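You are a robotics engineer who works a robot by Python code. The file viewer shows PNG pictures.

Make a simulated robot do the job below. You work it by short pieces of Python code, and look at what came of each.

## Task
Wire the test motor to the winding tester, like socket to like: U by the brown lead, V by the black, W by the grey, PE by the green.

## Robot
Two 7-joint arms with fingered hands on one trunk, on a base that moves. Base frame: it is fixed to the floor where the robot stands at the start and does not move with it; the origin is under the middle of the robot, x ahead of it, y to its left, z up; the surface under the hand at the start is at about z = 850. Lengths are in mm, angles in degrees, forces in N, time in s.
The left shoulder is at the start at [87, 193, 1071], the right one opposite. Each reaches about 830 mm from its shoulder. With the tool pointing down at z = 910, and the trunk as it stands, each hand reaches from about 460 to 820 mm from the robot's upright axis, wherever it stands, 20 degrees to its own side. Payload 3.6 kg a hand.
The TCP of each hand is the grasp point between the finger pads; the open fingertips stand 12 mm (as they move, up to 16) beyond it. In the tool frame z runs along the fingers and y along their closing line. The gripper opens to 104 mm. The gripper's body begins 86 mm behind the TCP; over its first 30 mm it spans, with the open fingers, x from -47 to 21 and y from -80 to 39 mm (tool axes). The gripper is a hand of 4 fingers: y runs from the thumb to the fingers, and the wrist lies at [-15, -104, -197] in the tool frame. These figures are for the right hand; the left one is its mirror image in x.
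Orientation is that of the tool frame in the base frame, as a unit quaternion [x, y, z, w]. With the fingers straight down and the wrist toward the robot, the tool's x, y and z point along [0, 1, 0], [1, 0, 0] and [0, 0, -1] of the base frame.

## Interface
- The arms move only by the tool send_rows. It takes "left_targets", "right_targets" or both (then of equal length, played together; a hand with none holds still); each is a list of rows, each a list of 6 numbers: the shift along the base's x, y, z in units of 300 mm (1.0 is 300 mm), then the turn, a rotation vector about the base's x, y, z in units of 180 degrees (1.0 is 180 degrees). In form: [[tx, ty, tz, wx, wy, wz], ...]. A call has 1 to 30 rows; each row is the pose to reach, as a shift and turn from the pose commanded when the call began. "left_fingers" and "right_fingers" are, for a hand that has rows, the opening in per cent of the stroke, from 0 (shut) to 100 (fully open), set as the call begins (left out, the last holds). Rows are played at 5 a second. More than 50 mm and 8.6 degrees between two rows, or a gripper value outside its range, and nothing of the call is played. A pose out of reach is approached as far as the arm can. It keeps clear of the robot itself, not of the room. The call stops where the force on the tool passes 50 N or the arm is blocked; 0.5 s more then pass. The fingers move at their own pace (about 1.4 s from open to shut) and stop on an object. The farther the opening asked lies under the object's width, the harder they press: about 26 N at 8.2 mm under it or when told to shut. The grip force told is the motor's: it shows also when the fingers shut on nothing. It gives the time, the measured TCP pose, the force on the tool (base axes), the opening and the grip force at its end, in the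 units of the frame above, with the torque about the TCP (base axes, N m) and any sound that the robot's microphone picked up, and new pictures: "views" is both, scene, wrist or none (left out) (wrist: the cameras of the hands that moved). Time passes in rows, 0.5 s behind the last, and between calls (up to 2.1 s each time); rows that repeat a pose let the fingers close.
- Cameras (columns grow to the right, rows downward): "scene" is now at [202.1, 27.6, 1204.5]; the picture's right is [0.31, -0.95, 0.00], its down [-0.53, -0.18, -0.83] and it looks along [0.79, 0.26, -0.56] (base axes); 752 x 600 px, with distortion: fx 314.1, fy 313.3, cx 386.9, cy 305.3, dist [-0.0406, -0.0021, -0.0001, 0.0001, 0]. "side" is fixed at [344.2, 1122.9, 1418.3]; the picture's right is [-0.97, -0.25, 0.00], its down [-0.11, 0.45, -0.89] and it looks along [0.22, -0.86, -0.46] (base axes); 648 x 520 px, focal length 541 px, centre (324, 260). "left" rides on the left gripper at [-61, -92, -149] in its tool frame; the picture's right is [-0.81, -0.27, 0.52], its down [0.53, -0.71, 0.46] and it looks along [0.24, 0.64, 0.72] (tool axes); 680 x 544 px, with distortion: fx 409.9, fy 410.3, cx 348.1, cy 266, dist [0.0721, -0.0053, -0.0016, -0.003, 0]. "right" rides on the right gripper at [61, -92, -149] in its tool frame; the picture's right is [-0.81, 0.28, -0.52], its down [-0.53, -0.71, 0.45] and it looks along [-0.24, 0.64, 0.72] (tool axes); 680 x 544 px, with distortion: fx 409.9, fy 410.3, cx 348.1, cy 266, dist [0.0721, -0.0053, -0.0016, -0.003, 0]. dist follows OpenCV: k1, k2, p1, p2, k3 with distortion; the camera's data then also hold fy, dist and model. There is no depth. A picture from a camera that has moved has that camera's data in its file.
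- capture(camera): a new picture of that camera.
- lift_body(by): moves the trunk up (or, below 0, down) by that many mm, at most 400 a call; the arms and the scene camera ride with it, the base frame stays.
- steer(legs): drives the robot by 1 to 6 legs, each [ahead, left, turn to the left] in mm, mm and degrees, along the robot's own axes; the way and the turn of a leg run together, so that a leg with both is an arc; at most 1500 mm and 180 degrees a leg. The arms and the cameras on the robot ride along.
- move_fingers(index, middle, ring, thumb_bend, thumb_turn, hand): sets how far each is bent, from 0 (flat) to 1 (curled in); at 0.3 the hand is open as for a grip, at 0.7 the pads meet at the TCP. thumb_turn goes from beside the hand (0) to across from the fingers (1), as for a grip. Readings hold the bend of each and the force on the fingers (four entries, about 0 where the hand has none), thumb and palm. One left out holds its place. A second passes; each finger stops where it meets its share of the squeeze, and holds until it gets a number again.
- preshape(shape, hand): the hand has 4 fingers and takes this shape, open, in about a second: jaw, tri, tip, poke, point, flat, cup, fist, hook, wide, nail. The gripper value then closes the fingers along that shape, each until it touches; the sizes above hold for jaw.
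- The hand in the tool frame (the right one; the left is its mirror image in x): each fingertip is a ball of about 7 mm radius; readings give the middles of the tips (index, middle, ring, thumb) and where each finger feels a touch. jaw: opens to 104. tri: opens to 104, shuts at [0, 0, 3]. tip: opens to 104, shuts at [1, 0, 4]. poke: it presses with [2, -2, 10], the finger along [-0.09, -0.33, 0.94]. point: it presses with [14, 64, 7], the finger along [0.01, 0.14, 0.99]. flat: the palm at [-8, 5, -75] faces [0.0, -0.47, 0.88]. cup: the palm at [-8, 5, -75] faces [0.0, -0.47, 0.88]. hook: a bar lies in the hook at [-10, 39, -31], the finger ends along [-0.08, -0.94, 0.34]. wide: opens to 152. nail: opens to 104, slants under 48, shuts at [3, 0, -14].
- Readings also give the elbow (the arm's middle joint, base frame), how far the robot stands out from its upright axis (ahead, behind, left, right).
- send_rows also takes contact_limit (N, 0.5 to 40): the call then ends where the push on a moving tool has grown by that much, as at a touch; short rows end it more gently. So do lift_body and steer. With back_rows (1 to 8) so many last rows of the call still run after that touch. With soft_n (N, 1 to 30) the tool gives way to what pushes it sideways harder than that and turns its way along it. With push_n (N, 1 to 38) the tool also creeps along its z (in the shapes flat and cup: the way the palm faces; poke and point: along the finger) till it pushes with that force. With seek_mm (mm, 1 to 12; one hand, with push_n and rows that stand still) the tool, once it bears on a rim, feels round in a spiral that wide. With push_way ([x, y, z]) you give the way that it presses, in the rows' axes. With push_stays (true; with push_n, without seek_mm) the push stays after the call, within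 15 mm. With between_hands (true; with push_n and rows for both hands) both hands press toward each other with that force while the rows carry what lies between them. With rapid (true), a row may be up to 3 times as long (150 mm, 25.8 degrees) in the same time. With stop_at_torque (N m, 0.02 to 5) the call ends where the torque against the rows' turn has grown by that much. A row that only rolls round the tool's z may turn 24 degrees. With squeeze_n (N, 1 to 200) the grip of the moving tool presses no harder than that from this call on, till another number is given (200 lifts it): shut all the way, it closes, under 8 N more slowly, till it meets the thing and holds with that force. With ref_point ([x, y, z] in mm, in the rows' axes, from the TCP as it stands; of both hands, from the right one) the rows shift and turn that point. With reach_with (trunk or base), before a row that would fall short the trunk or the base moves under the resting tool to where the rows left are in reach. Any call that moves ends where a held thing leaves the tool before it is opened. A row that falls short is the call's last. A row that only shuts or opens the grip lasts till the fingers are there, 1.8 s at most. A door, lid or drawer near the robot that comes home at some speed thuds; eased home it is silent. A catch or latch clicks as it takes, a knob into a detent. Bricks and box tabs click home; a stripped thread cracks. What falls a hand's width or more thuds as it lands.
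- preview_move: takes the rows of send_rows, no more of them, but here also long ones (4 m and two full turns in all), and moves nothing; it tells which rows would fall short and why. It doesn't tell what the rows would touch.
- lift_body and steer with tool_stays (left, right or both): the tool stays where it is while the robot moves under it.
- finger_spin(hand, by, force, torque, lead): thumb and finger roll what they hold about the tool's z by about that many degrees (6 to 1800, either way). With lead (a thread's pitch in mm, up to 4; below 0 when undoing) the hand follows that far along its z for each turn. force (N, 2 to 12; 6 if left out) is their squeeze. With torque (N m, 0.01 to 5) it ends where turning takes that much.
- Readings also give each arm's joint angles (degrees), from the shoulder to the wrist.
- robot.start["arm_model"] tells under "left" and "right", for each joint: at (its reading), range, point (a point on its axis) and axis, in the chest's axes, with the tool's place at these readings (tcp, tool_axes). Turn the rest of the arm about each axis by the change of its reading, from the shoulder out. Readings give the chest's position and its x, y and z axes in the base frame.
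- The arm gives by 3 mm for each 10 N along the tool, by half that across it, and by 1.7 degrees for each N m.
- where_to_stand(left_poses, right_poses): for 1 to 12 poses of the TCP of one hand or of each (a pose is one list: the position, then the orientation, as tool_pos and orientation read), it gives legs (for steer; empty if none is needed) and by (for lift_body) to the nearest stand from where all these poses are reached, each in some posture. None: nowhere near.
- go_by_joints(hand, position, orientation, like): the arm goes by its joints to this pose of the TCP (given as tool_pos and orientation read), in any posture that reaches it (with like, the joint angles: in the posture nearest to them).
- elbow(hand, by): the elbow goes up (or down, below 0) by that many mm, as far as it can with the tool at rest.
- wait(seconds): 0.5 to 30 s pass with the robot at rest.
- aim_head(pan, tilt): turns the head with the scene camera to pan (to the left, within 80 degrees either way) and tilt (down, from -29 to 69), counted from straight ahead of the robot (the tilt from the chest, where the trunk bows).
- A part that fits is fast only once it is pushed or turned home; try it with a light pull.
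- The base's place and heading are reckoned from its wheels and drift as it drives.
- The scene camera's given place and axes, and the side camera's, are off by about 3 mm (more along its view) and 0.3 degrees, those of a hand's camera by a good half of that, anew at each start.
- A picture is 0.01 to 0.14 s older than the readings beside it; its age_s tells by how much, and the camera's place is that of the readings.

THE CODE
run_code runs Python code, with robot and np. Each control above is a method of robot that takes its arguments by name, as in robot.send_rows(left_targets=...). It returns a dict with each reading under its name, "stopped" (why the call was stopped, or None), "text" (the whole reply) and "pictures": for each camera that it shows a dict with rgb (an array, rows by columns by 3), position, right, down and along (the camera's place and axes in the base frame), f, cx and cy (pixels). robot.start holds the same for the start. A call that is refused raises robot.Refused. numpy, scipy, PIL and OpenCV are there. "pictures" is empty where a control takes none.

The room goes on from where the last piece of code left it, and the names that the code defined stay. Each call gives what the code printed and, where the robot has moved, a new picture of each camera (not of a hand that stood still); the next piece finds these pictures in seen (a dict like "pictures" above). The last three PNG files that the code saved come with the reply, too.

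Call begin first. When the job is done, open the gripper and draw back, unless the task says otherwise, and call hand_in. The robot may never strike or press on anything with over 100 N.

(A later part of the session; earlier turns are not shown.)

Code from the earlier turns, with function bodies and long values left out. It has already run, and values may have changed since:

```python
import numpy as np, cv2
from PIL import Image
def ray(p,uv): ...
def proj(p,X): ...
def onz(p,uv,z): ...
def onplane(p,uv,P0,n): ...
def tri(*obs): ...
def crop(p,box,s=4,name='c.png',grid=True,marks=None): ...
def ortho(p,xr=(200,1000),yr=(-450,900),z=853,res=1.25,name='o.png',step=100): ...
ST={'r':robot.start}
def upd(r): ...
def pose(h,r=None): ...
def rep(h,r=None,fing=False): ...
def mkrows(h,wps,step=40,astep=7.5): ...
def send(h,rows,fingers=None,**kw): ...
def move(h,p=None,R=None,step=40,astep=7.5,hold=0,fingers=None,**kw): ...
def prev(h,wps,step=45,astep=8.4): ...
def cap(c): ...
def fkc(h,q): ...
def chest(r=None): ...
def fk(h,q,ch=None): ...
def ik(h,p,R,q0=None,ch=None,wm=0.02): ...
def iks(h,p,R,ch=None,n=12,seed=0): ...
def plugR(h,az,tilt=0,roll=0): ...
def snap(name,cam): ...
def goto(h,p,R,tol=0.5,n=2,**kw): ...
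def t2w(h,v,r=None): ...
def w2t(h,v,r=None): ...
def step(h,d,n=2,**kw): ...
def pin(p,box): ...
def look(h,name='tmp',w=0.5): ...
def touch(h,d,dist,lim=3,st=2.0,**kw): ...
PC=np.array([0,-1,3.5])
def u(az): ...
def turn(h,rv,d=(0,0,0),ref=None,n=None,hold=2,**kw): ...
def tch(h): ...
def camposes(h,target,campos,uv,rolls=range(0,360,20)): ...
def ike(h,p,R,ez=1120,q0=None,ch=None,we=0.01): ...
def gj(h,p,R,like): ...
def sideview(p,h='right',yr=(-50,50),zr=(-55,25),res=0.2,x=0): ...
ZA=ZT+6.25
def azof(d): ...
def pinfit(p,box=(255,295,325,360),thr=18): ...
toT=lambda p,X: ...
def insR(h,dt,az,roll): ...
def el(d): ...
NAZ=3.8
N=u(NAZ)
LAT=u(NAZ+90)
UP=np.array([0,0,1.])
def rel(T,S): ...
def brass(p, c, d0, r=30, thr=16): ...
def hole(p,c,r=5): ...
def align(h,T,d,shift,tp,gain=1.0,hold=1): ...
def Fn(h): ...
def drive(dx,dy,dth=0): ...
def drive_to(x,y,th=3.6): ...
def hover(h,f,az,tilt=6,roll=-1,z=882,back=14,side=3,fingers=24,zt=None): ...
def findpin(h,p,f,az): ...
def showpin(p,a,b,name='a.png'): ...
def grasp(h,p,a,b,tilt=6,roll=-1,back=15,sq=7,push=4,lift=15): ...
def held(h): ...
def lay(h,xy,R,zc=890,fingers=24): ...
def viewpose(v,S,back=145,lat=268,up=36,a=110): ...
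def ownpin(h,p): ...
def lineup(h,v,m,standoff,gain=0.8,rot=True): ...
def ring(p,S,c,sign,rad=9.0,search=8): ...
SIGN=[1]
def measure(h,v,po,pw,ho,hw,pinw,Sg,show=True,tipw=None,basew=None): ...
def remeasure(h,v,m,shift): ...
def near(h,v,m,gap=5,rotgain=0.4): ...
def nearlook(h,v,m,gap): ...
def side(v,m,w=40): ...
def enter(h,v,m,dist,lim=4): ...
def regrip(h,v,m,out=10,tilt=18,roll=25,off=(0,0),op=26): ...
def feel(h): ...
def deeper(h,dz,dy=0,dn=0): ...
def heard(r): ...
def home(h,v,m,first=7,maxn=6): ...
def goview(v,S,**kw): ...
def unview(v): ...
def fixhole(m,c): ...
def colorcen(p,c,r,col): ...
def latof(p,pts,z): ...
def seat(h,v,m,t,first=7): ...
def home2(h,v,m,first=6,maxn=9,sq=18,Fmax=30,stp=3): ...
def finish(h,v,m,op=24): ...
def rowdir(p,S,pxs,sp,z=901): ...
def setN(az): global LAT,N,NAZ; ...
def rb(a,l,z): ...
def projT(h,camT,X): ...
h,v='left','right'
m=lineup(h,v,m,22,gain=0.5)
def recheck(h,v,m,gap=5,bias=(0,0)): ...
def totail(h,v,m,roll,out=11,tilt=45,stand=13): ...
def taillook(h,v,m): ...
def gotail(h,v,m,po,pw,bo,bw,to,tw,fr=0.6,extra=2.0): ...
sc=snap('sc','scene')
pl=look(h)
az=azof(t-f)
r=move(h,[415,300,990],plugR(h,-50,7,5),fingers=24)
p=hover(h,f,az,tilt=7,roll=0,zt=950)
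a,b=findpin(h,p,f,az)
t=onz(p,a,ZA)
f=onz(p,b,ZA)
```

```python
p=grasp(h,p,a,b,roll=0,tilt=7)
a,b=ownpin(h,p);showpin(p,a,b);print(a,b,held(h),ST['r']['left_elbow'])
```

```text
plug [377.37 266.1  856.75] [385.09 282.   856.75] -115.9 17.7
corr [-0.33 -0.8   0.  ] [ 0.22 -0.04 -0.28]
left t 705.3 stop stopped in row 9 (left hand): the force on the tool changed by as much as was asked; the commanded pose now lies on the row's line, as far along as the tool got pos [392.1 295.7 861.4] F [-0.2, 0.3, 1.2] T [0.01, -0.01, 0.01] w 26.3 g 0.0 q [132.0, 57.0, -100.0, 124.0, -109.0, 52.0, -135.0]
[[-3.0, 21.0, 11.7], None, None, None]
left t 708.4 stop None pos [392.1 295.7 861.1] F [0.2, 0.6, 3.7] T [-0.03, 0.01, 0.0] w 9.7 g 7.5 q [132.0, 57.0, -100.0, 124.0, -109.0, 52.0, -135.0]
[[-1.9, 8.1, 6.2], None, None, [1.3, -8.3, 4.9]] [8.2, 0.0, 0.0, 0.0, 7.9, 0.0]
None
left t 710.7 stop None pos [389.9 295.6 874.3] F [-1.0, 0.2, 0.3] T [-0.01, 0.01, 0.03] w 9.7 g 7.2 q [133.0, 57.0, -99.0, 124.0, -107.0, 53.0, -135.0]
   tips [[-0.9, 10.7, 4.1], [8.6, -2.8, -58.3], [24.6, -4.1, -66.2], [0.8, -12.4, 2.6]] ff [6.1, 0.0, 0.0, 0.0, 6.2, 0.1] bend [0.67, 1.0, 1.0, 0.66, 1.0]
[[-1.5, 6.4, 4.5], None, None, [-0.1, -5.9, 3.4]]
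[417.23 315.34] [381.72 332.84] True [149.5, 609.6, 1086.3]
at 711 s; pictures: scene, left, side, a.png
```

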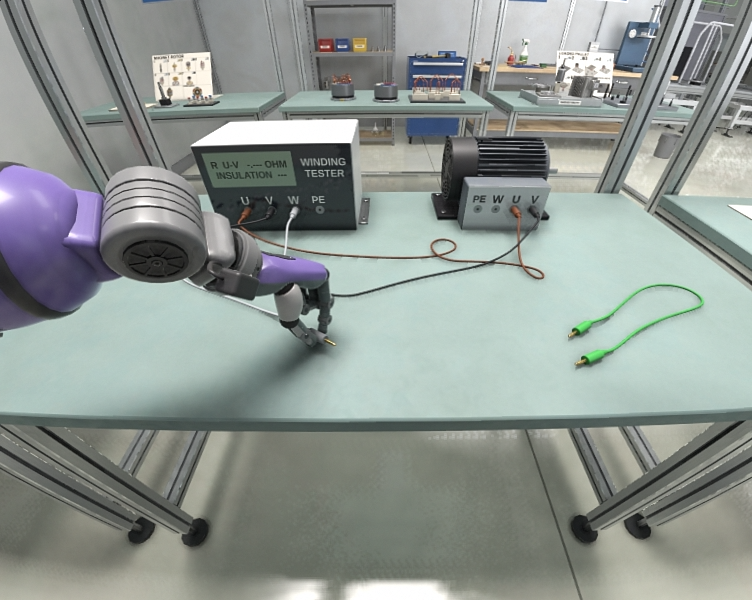

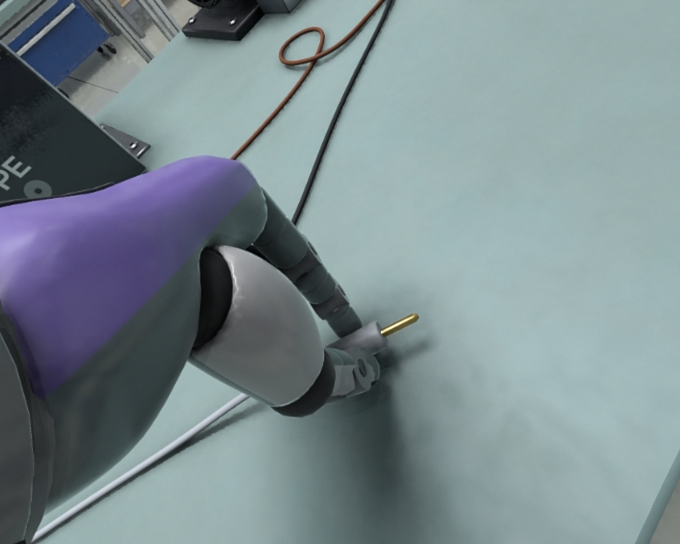

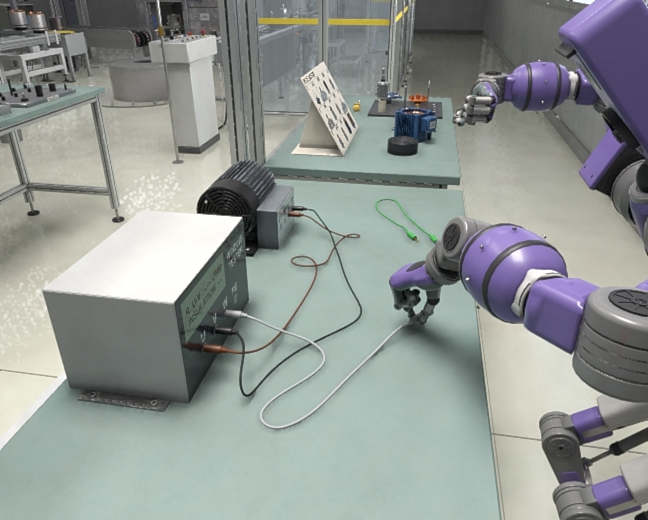

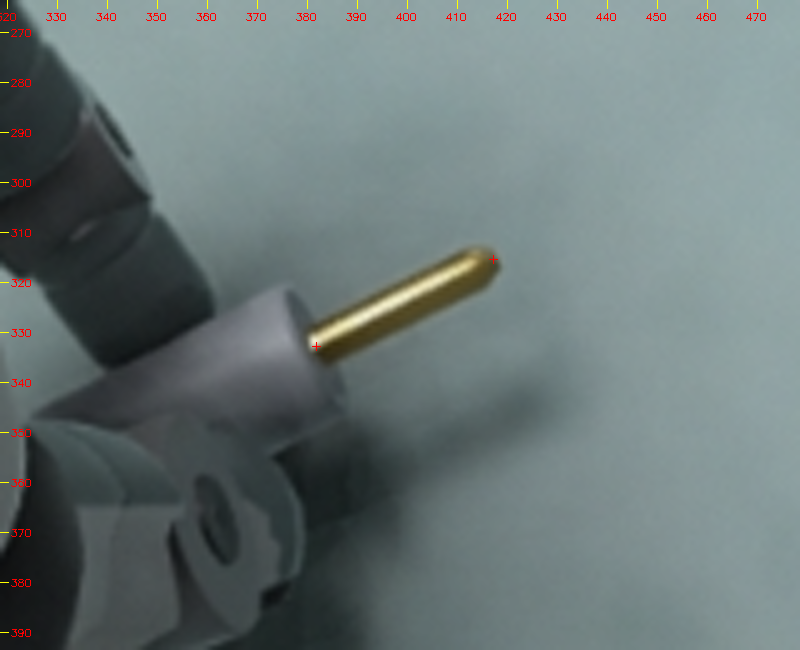

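```python
r=move(h,[400,290,935],plugR(h,-100,7,3),step=15,astep=4);print(held(h),tch(h))
r=move(h,[415,285,950],plugR(h,-65,7,10),step=15,astep=5,hold=1);rep(h);print(held(h),tch(h),r['left_elbow'])
assert held(h)
r=drive_to(10,-10,5.4);print(held(h),tch(h),r['left_ft_force'])
assert held(h)
r=move(h,None,plugR(h,-40,7,14),step=15,astep=5);
r=drive_to(112,-172,5.4);print(held(h),tch(h),r['left_ft_force'])
p=look(h)
```

```text
True [[-1.6, 5.9, 4.3], None, None, [-1.1, -5.9, 4.4]]
left t 714.3 stop None pos [417.4 285.9 951.5] F [-0.8, 0.7, -0.7] T [0.01, 0.0, -0.02] w 8.2 g 7.0 q [146.0, 40.0, -96.0, 114.0, -100.0, 86.0, -83.0]
True [[-0.7, 6.5, 5.0], None, None, [-0.6, -5.2, 4.1]] [205.4, 548.7, 1150.0]
drive None [7.8, -7.8, 5.3]
True [[-0.8, 7.1, 4.5], None, None, [0.1, -4.3, 3.8]] [0.5, 0.6, 0.2]
drive None [112.6, -173.8, 5.6]
True [[-1.4, 7.3, 5.3], None, None, [-1.0, -5.2, 4.7]] [-0.1, -0.5, -0.5]
at 722 s; pictures: scene, right, left, side
```

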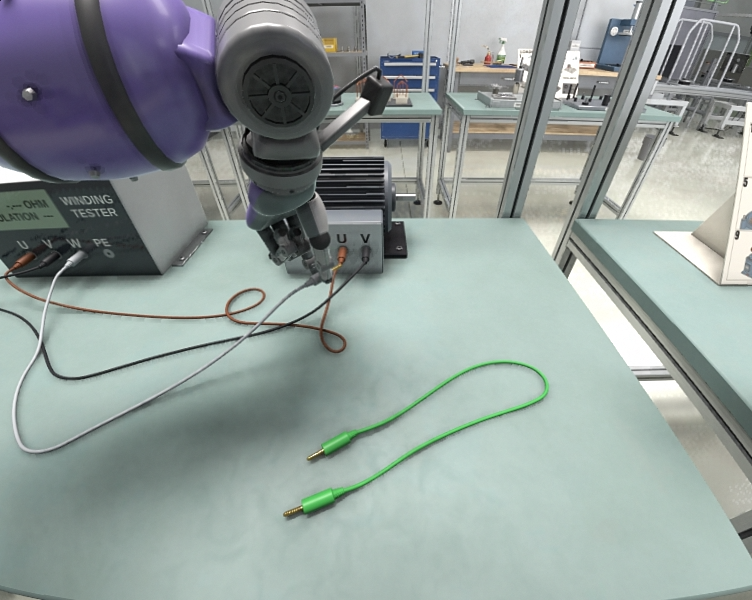

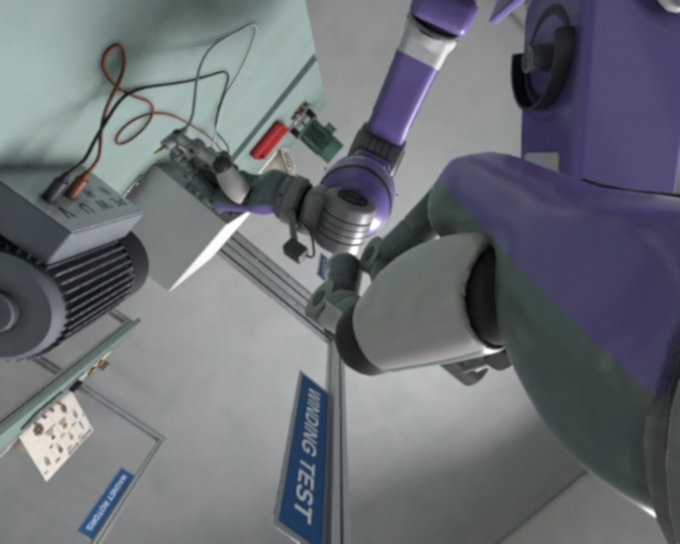

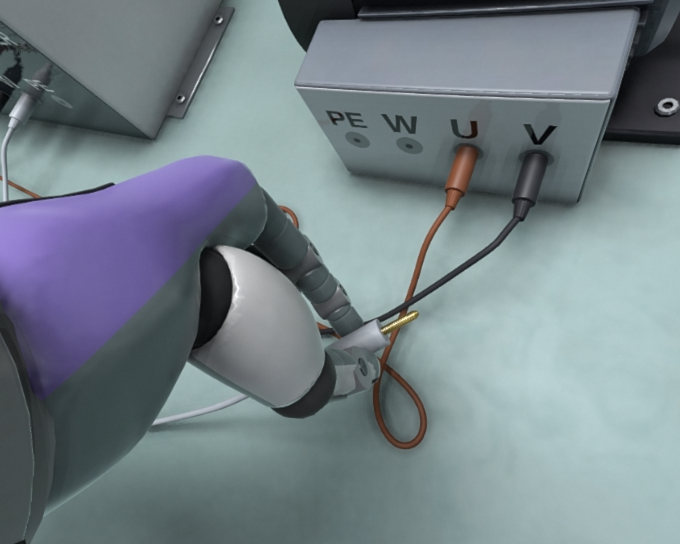

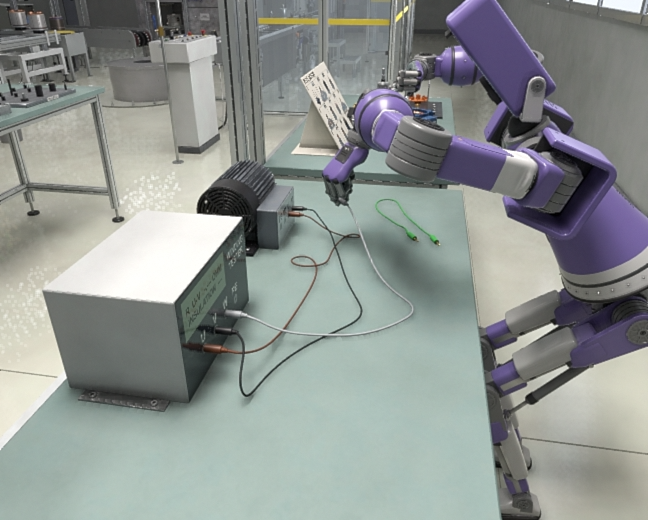

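```python
SIGN[0]=-1
S=onz(p,(410,145.5),899.5);print(S,onz(p,(358,141),899.5));az_=rowdir(p,S,[(0,(410,145.5)),(1,(358,141))],38,z=899.5)
setN(5.6)
r=move(h,S-110*N+[0,0,30],plugR(h,NAZ,7,20),step=12,astep=4);print(held(h),tch(h))
r=move(h,S-103*N+[0,0,7],None,step=10,hold=1);rep(h);print(held(h),tch(h),r['left_elbow'])
pv,Rv=viewpose('right',S,back=145,lat=295,up=100,a=95);q,e,mg=ike('right',pv,Rv,ez=900);print(pv,np.round(q),round(e,1),round(mg))
goview('right',S,back=145,lat=295,up=100,a=95)
def both(h,v,S):
    pw=look(v);po=look(h,w=0)
    T0=po['tp']+po['tR'].apply(PC)+26*N
    print('view S',proj(pw,S),'pin',proj(pw,T0),'own S',proj(po,S))
    c=proj(pw,S-35*N);A=crop(pw,(c[0]-70,c[1]-70,c[0]+70,c[1]+70),5,None,marks=[proj(pw,S),proj(pw,T0)])
    c=proj(po,S-30*N);B=crop(po,(c[0]-110,c[1]-70,c[0]+110,c[1]+70),5,None,marks=[proj(po,S)])
    hh=min(A.shape[0],B.shape[0]);Image.fromarray(np.hstack([A[:hh],B[:hh]])).save('a.png');return po,pw
po,pw=both(h,v,S)
```

```text
[749.21   4.08 899.5 ] [744.06  41.12 899.5 ]
row [array([749.05,   4.72, 899.5 ]), array([744.79,  42.31, 899.5 ])] 6.47
True [[-1.1, 7.0, 5.0], None, None, [-0.6, -6.4, 4.3]]
left t 725.3 stop None pos [645.5  -6.1 906.1] F [0.2, 0.3, -0.4] T [0.01, 0.02, 0.01] w 9.5 g 7.0 q [141.0, 32.0, -99.0, 98.0, -89.0, 100.0, -22.0]
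True [[-1.1, 7.4, 4.4], None, None, [-1.6, -5.8, 4.4]] [441.0, 192.3, 1130.3]
[ 677.11 -128.6  1041.08] [-30. 127.  63. 113.  26.  18. -26.] 0.0 20
right t 728.8 stop None pos [ 676.6 -128.6 1045.7] F [-0.2, -0.4, 0.3] T [-0.01, 0.04, 0.0] w 0.0 g 0.1 q [-20.0, 131.0, 50.0, 113.0, 47.0, 23.0, -42.0]
[432.8, -555.8, 1169.2]
view S [122.55 232.92] pin [187.86 152.08] own S [568.25 233.5 ]
at 729 s; pictures: scene, right, left, side, a.png
```

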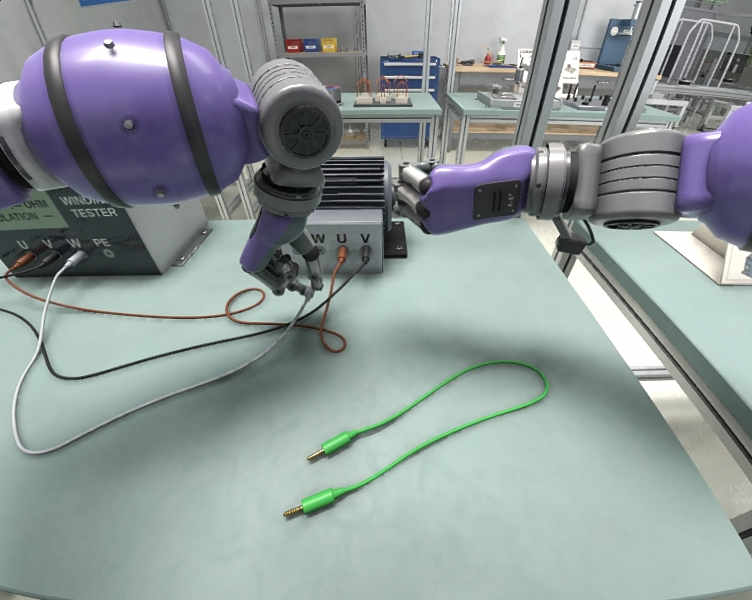

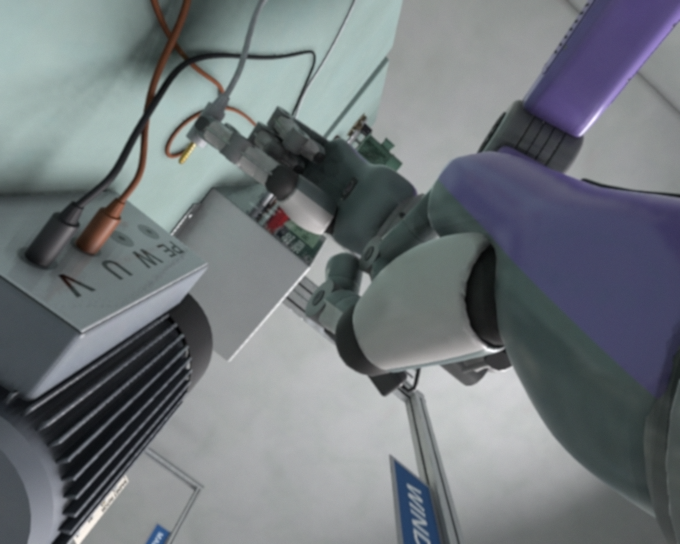

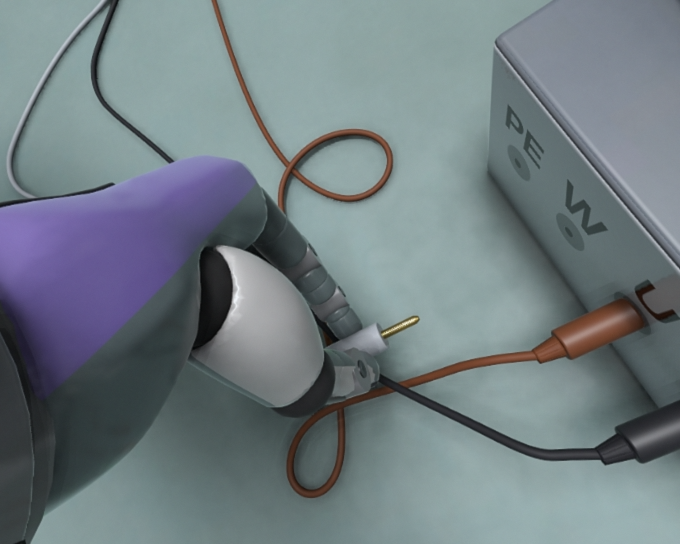

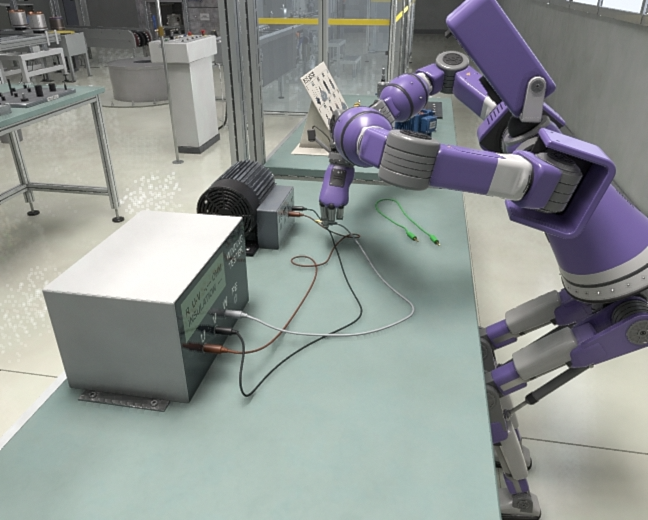

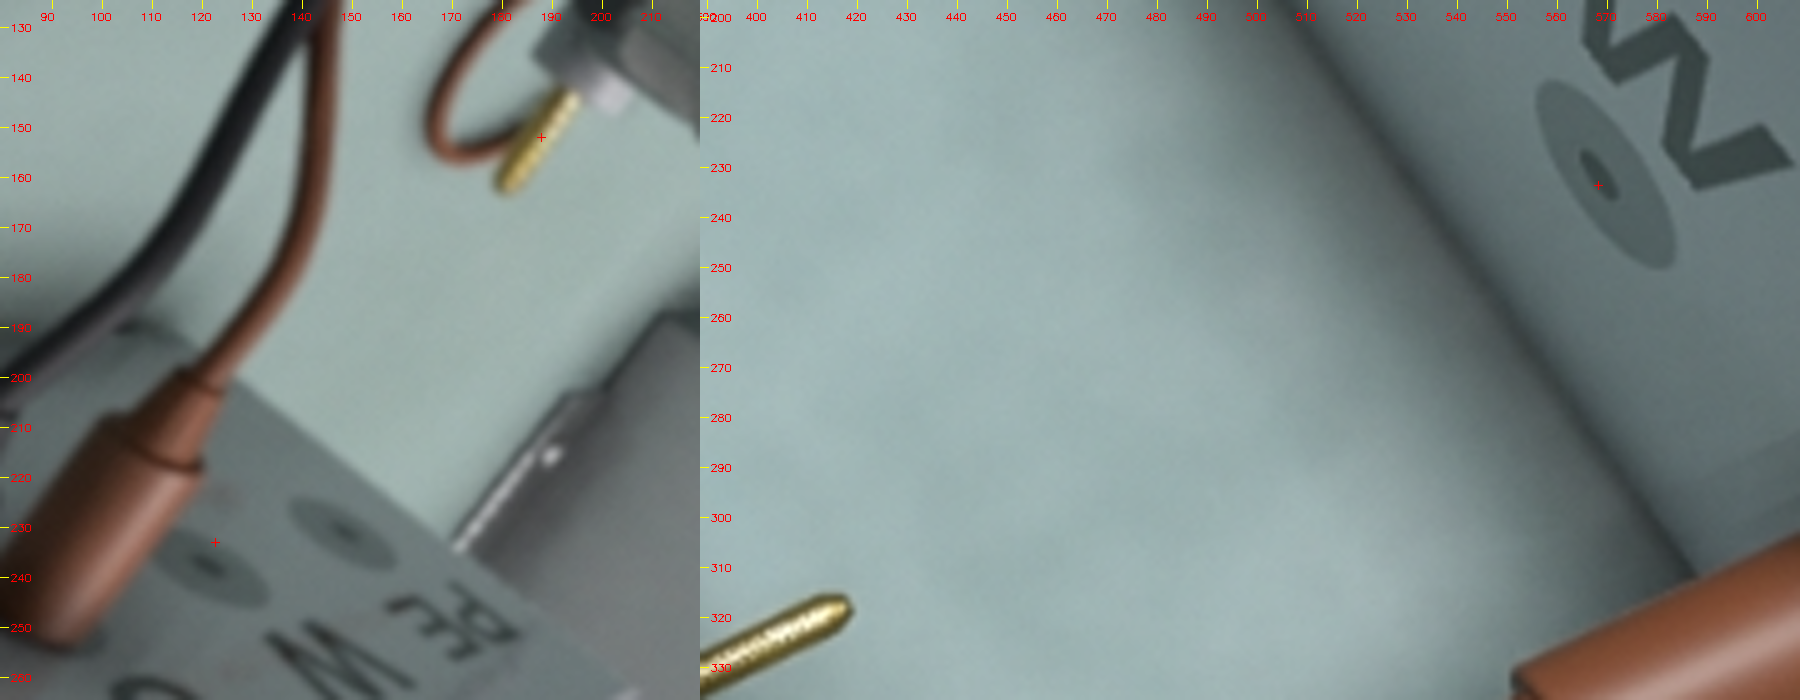

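```python
m=measure(h,v,po,pw,(568.5,231.5),(121,238),(187,153),S);print(m['ho'],m['hw']);fixhole(m,(121,238))
az_=rowdir(po,m['S'],[(0,(568.5,231.5)),(1,(518,162))],38,z=m['S'][2])
setN(6.0);m['e']=rel(m['T'],m['S'])
m=lineup(h,v,m,40,gain=0.6);print(tch(h),m['ho'],m['hw'])
```

```text
to go [70.92  3.92 -1.43] pin az,el 5.2 -0.7 len 17.2 res 1.2 1.7 match 0.96 0.85 S [750.92   3.85 901.31] tip in tool [-33.45  -2.92   8.1 ]
[569.   231.75] [121.75 238.5 ]
[71.09  4.07 -2.07]
row [array([749.39,   4.38, 900.66]), array([745.25,  41.7 , 900.66])] 6.33
to go [39.76  0.23  0.8 ] pin az,el 5.7 0.4 len 17.0 res 1.3 1.6 match 0.94 0.86 S [750.91   3.28 901.96] tip in tool [-33.55  -3.35   8.03]
[[-1.5, 5.7, 5.4], None, None, [-0.2, -7.3, 4.1]] [503.25 274.  ] [123.25 236.75]
at 731 s; pictures: scene, left, side, a.png
```

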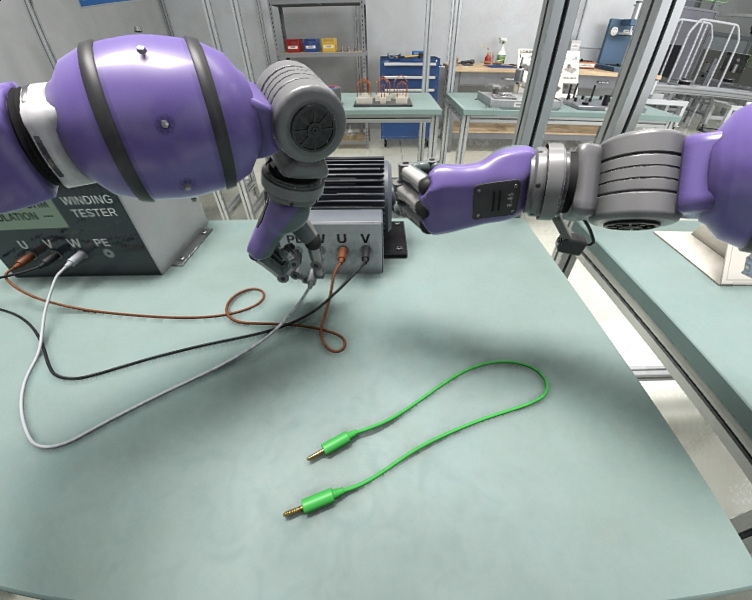

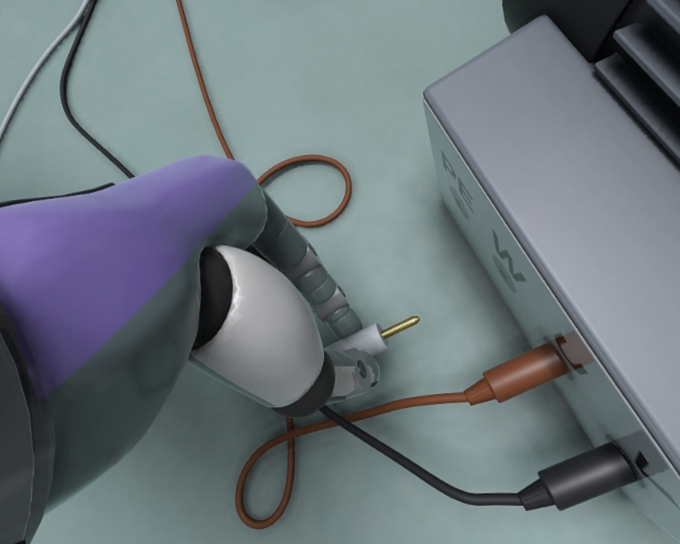

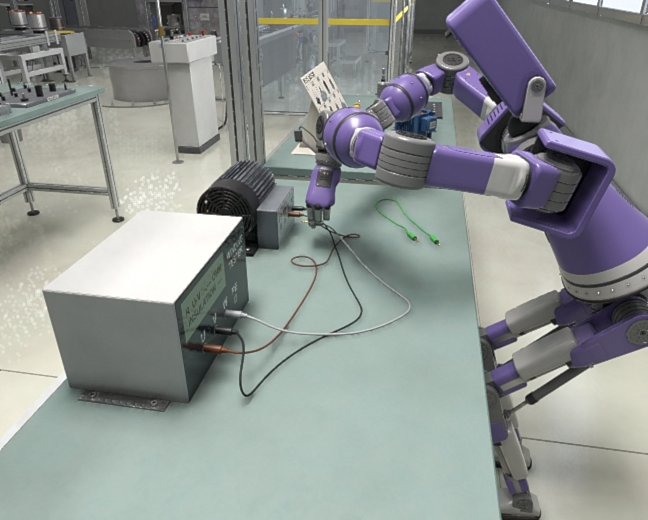

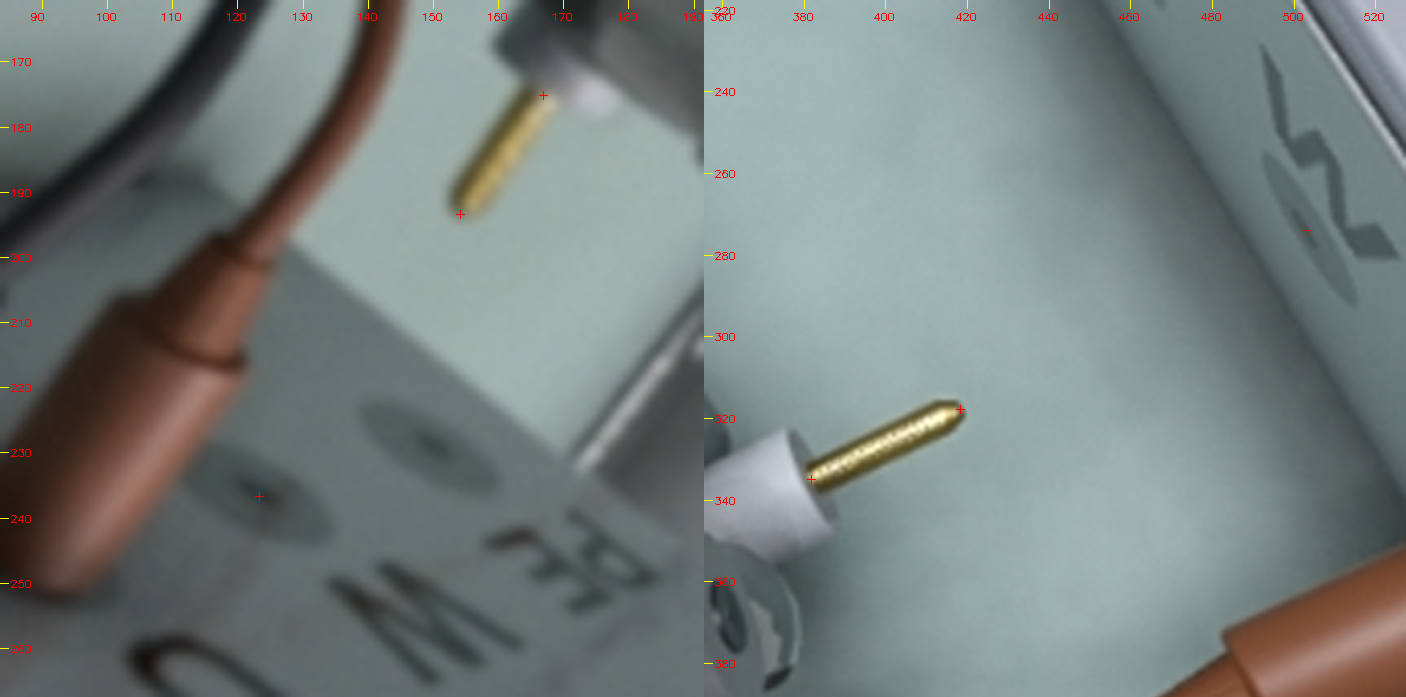

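```python
m['ho']=np.array([503,273.6]);fixhole(m,(122.8,236.1));out=near(h,v,m);e=recheck(h,v,m,bias=(-0.3,-0.2))
```

```text
[39.81  0.56  0.19]
None
side view: gap 6.3 up 0.9  by arm pose [ 4.66 -0.92 -0.36] own pin (array([0.03, 0.07]), array([-0.14,  0.17]))
to go [ 5.08 -1.19  1.27] res 1.1 az el 6.6 -1.5 tip in tool [-32.98  -2.51   9.51] [418.33 317.75] [[-1.3, 5.6, 4.6], None, None, [0.6, -7.3, 3.4]]
at 733 s; pictures: scene, left, side, a.png
```

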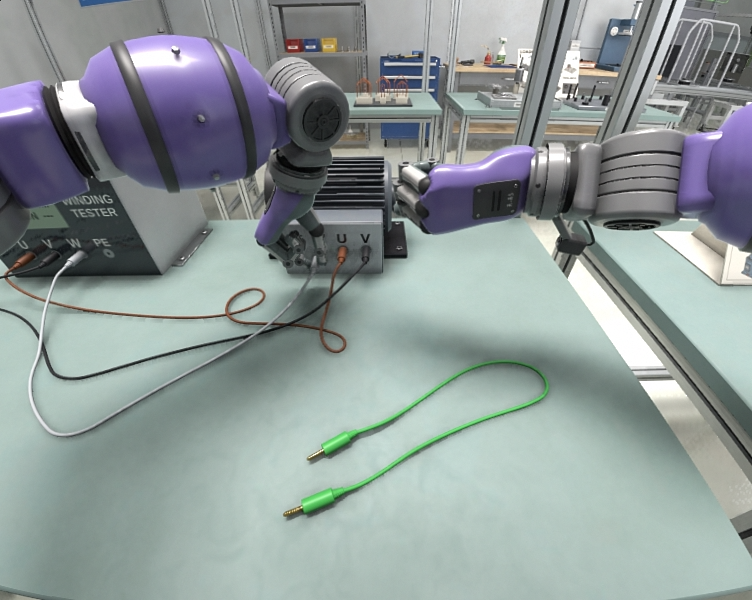

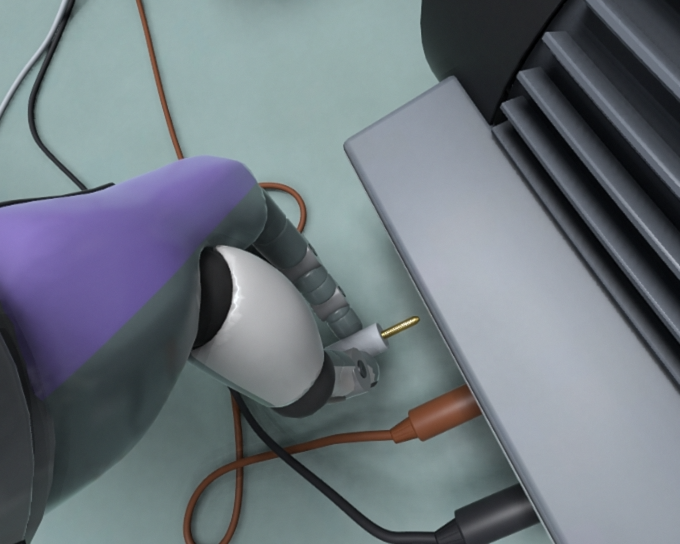

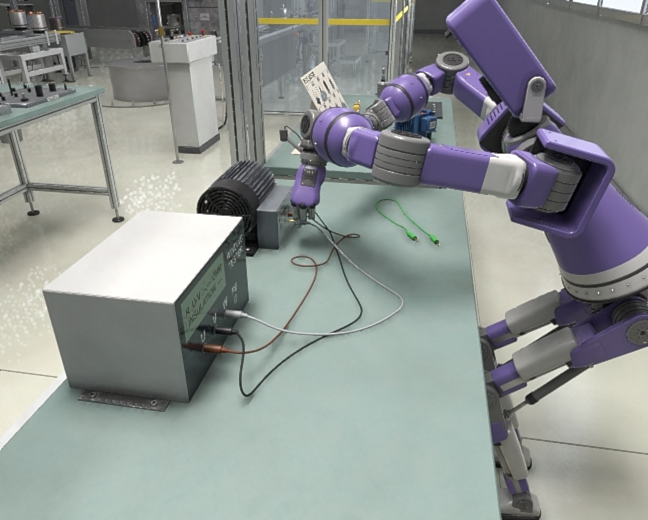

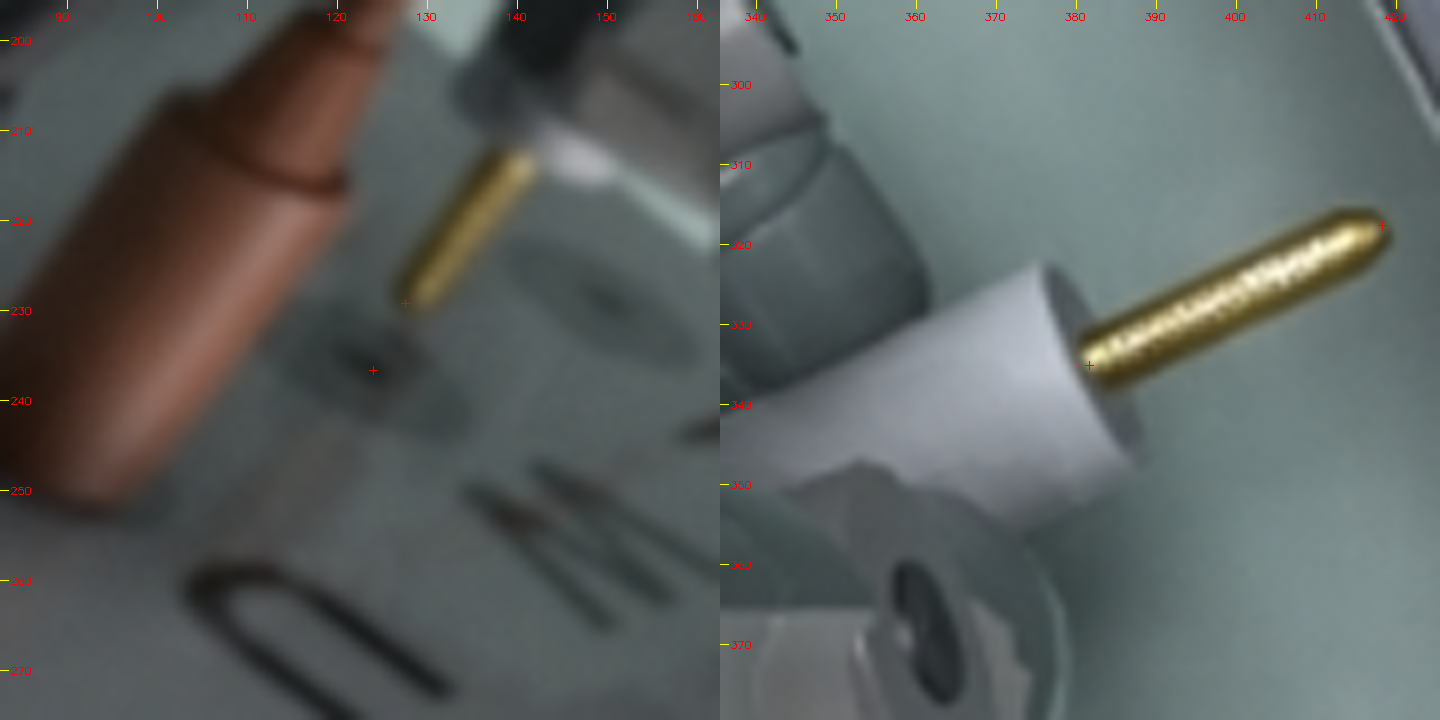

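```python
turn(h,[0,0,0],-0.8*LAT+0.3*UP,n=1,hold=1)
im=enter(h,v,m,13.5);Image.fromarray(im).save('a.png')
```

```text
left t 737.5 stop None pos [723.    5.1 904.1] F [-3.0, -0.1, -0.5] T [0.0, 0.0, -0.01] w 11.2 g 6.8 q [138.0, 24.0, -100.0, 76.0, -93.0, 98.0, -36.0]
None [12.29  0.22  1.1 ] [5.7, 0.2, 0.1, 0.0, 6.0, 0.0] [[0.5, 6.6, 3.8], None, None, [0.4, -6.4, 3.1]]
at 738 s; pictures: scene, left, side, a.png
```

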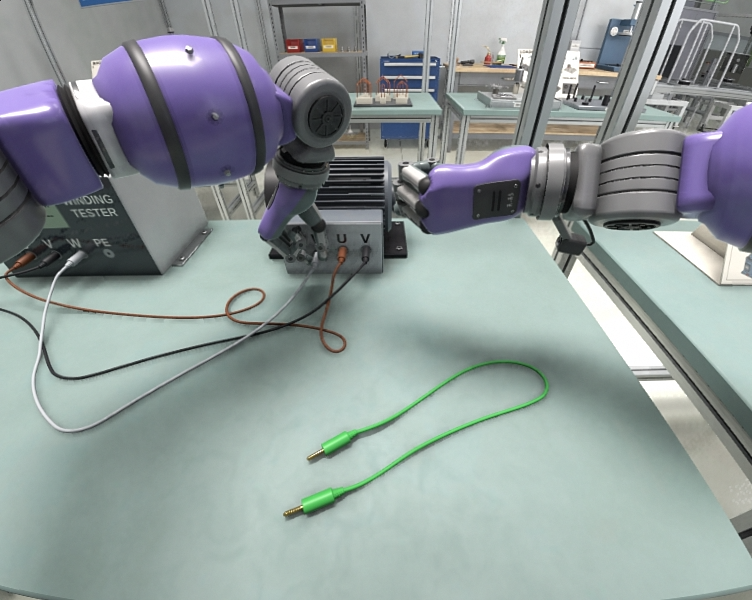

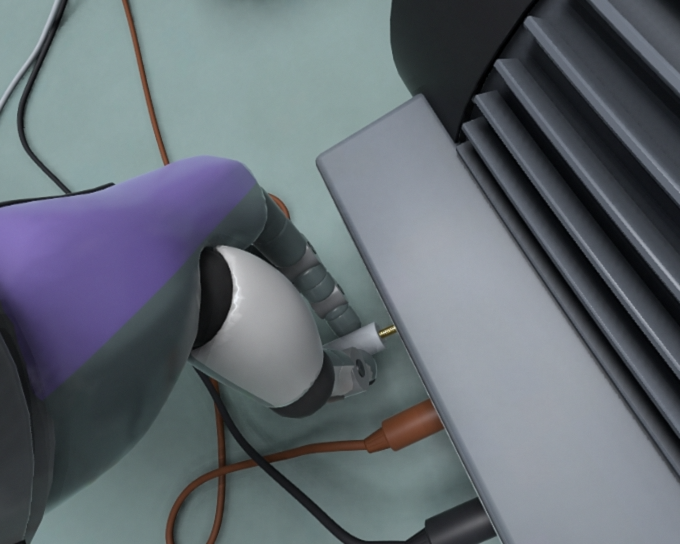

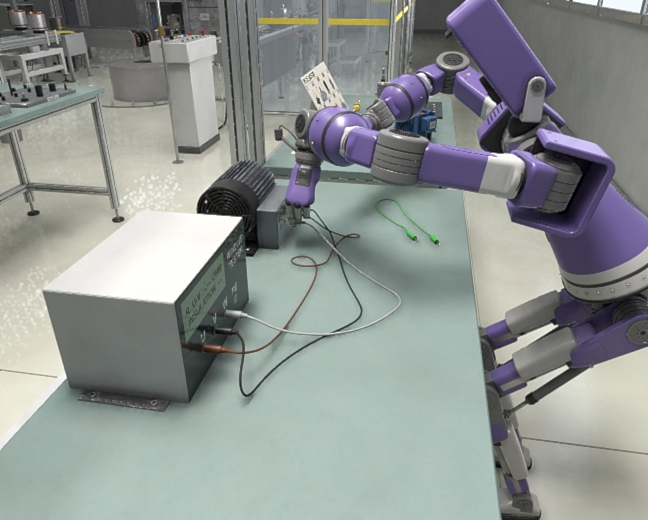

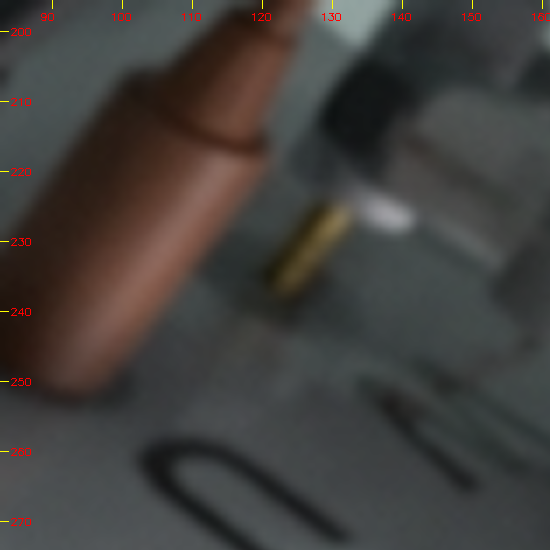

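```python
im=enter(h,v,m,2.2,lim=3);Image.fromarray(im).save('b.png');F=Fn(h);print(F,tch(h))
assert F<-3
po,pw=totail(h,v,m,20)
```

```text
left t 739.0 stop None pos [724.4   4.2 904.3] F [-5.3, 0.0, 0.7] T [0.0, 0.03, -0.01] w 11.5 g 7.1 q [138.0, 23.0, -100.0, 75.0, -93.0, 98.0, -37.0]
None [ 1.3  -1.04  0.2 ] [5.8, 0.1, 0.0, 0.0, 6.1, 0.0] [[-0.3, 6.5, 4.5], None, None, [0.3, -5.5, 3.0]]
-5.663398231003218 [[-0.3, 6.7, 3.8], None, None, [-0.2, -5.5, 4.0]]
None
left t 746.3 stop None pos [694.9   1.7 909.8] F [-0.2, 0.6, -1.6] T [-0.03, 0.03, 0.0] w 20.9 g 0.0 q [139.0, 33.0, -104.0, 113.0, -121.0, 96.0, 13.0]
own [[449.1, 342.3], [377.9, 351.8], [358.1, 354.5]] view [[125.2, 236.2], [156.3, 195.0], [164.4, 184.1]] pinch [351.3  347.13] [177.04 184.62]
at 747 s; pictures: scene, left, side, b.png, a.png
```

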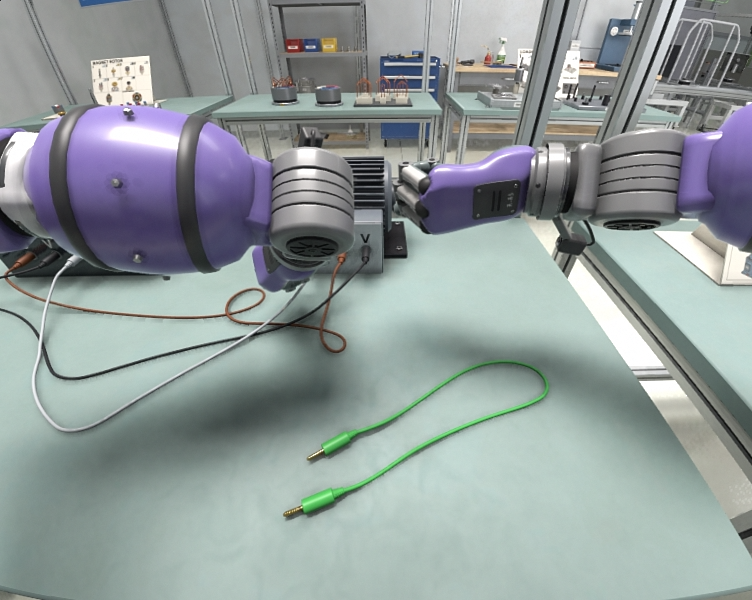

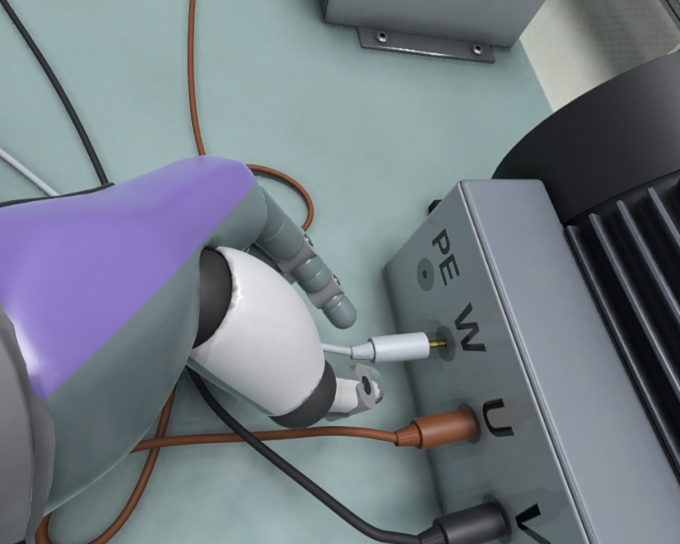

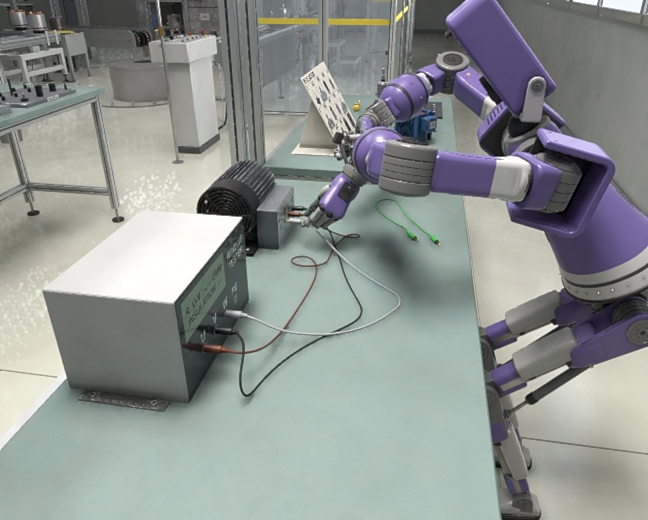

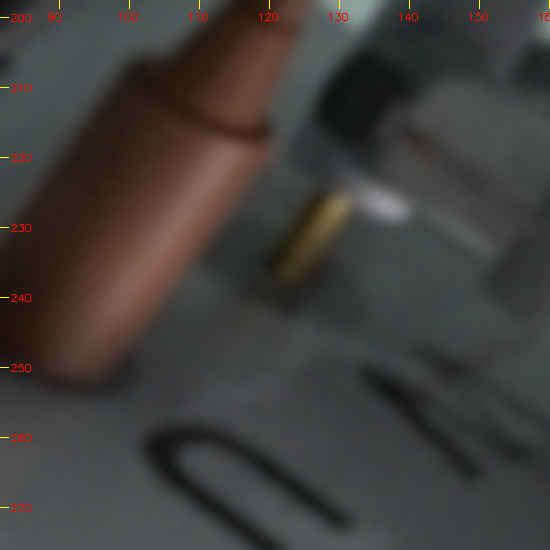

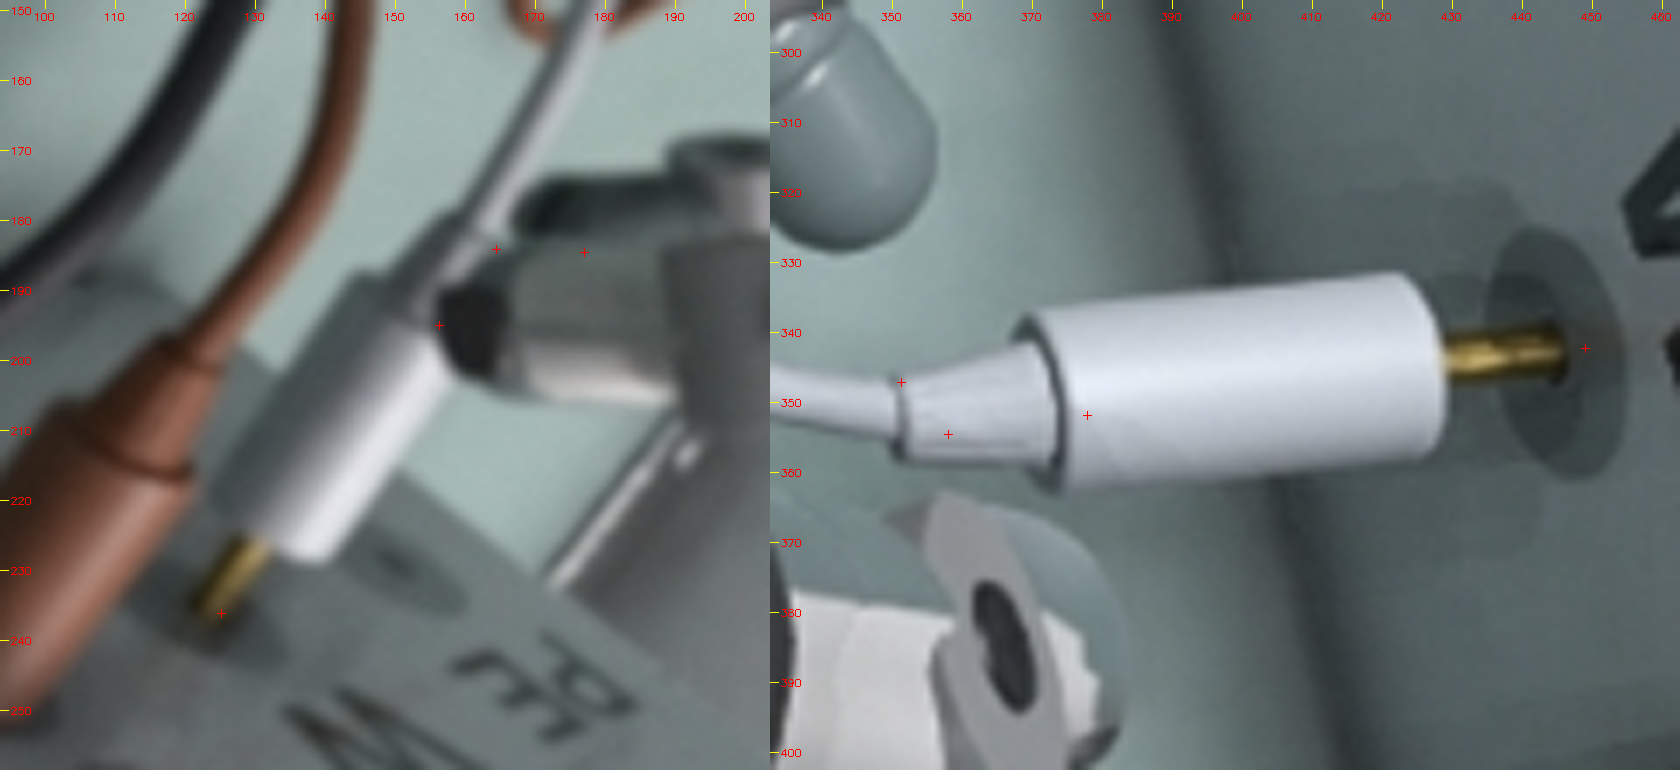

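```python
G2=gotail(h,v,m,po,pw,(372,350.3),(152,193.5),(351,352.5),(160.5,181),fr=0.65,extra=0.5)
```

```text
[-38.76   1.51  -3.71] 1.4194172535950855 [-49.53   1.93  -4.17] 1.1818103961740556
[ 1.18  2.22 12.94]
left t 748.4 stop None pos [703.3   2.5 899.2] F [0.0, -0.2, -0.5] T [0.01, -0.03, -0.01] w 20.9 g 0.0 q [137.0, 32.0, -105.0, 111.0, -122.0, 95.0, 12.0]
own [[445.0, 337.4], [369.1, 347.2], [347.9, 350.0]] view [[125.1, 236.2], [156.2, 195.0], [164.4, 184.1]] pinch [351.3  347.13] [157.81 183.47]
tail target own [351.39 347.22] view [158.18 183.69] in tool [-0.13 -1.21  3.16]
at 749 s; pictures: scene, left, side, a.png
```

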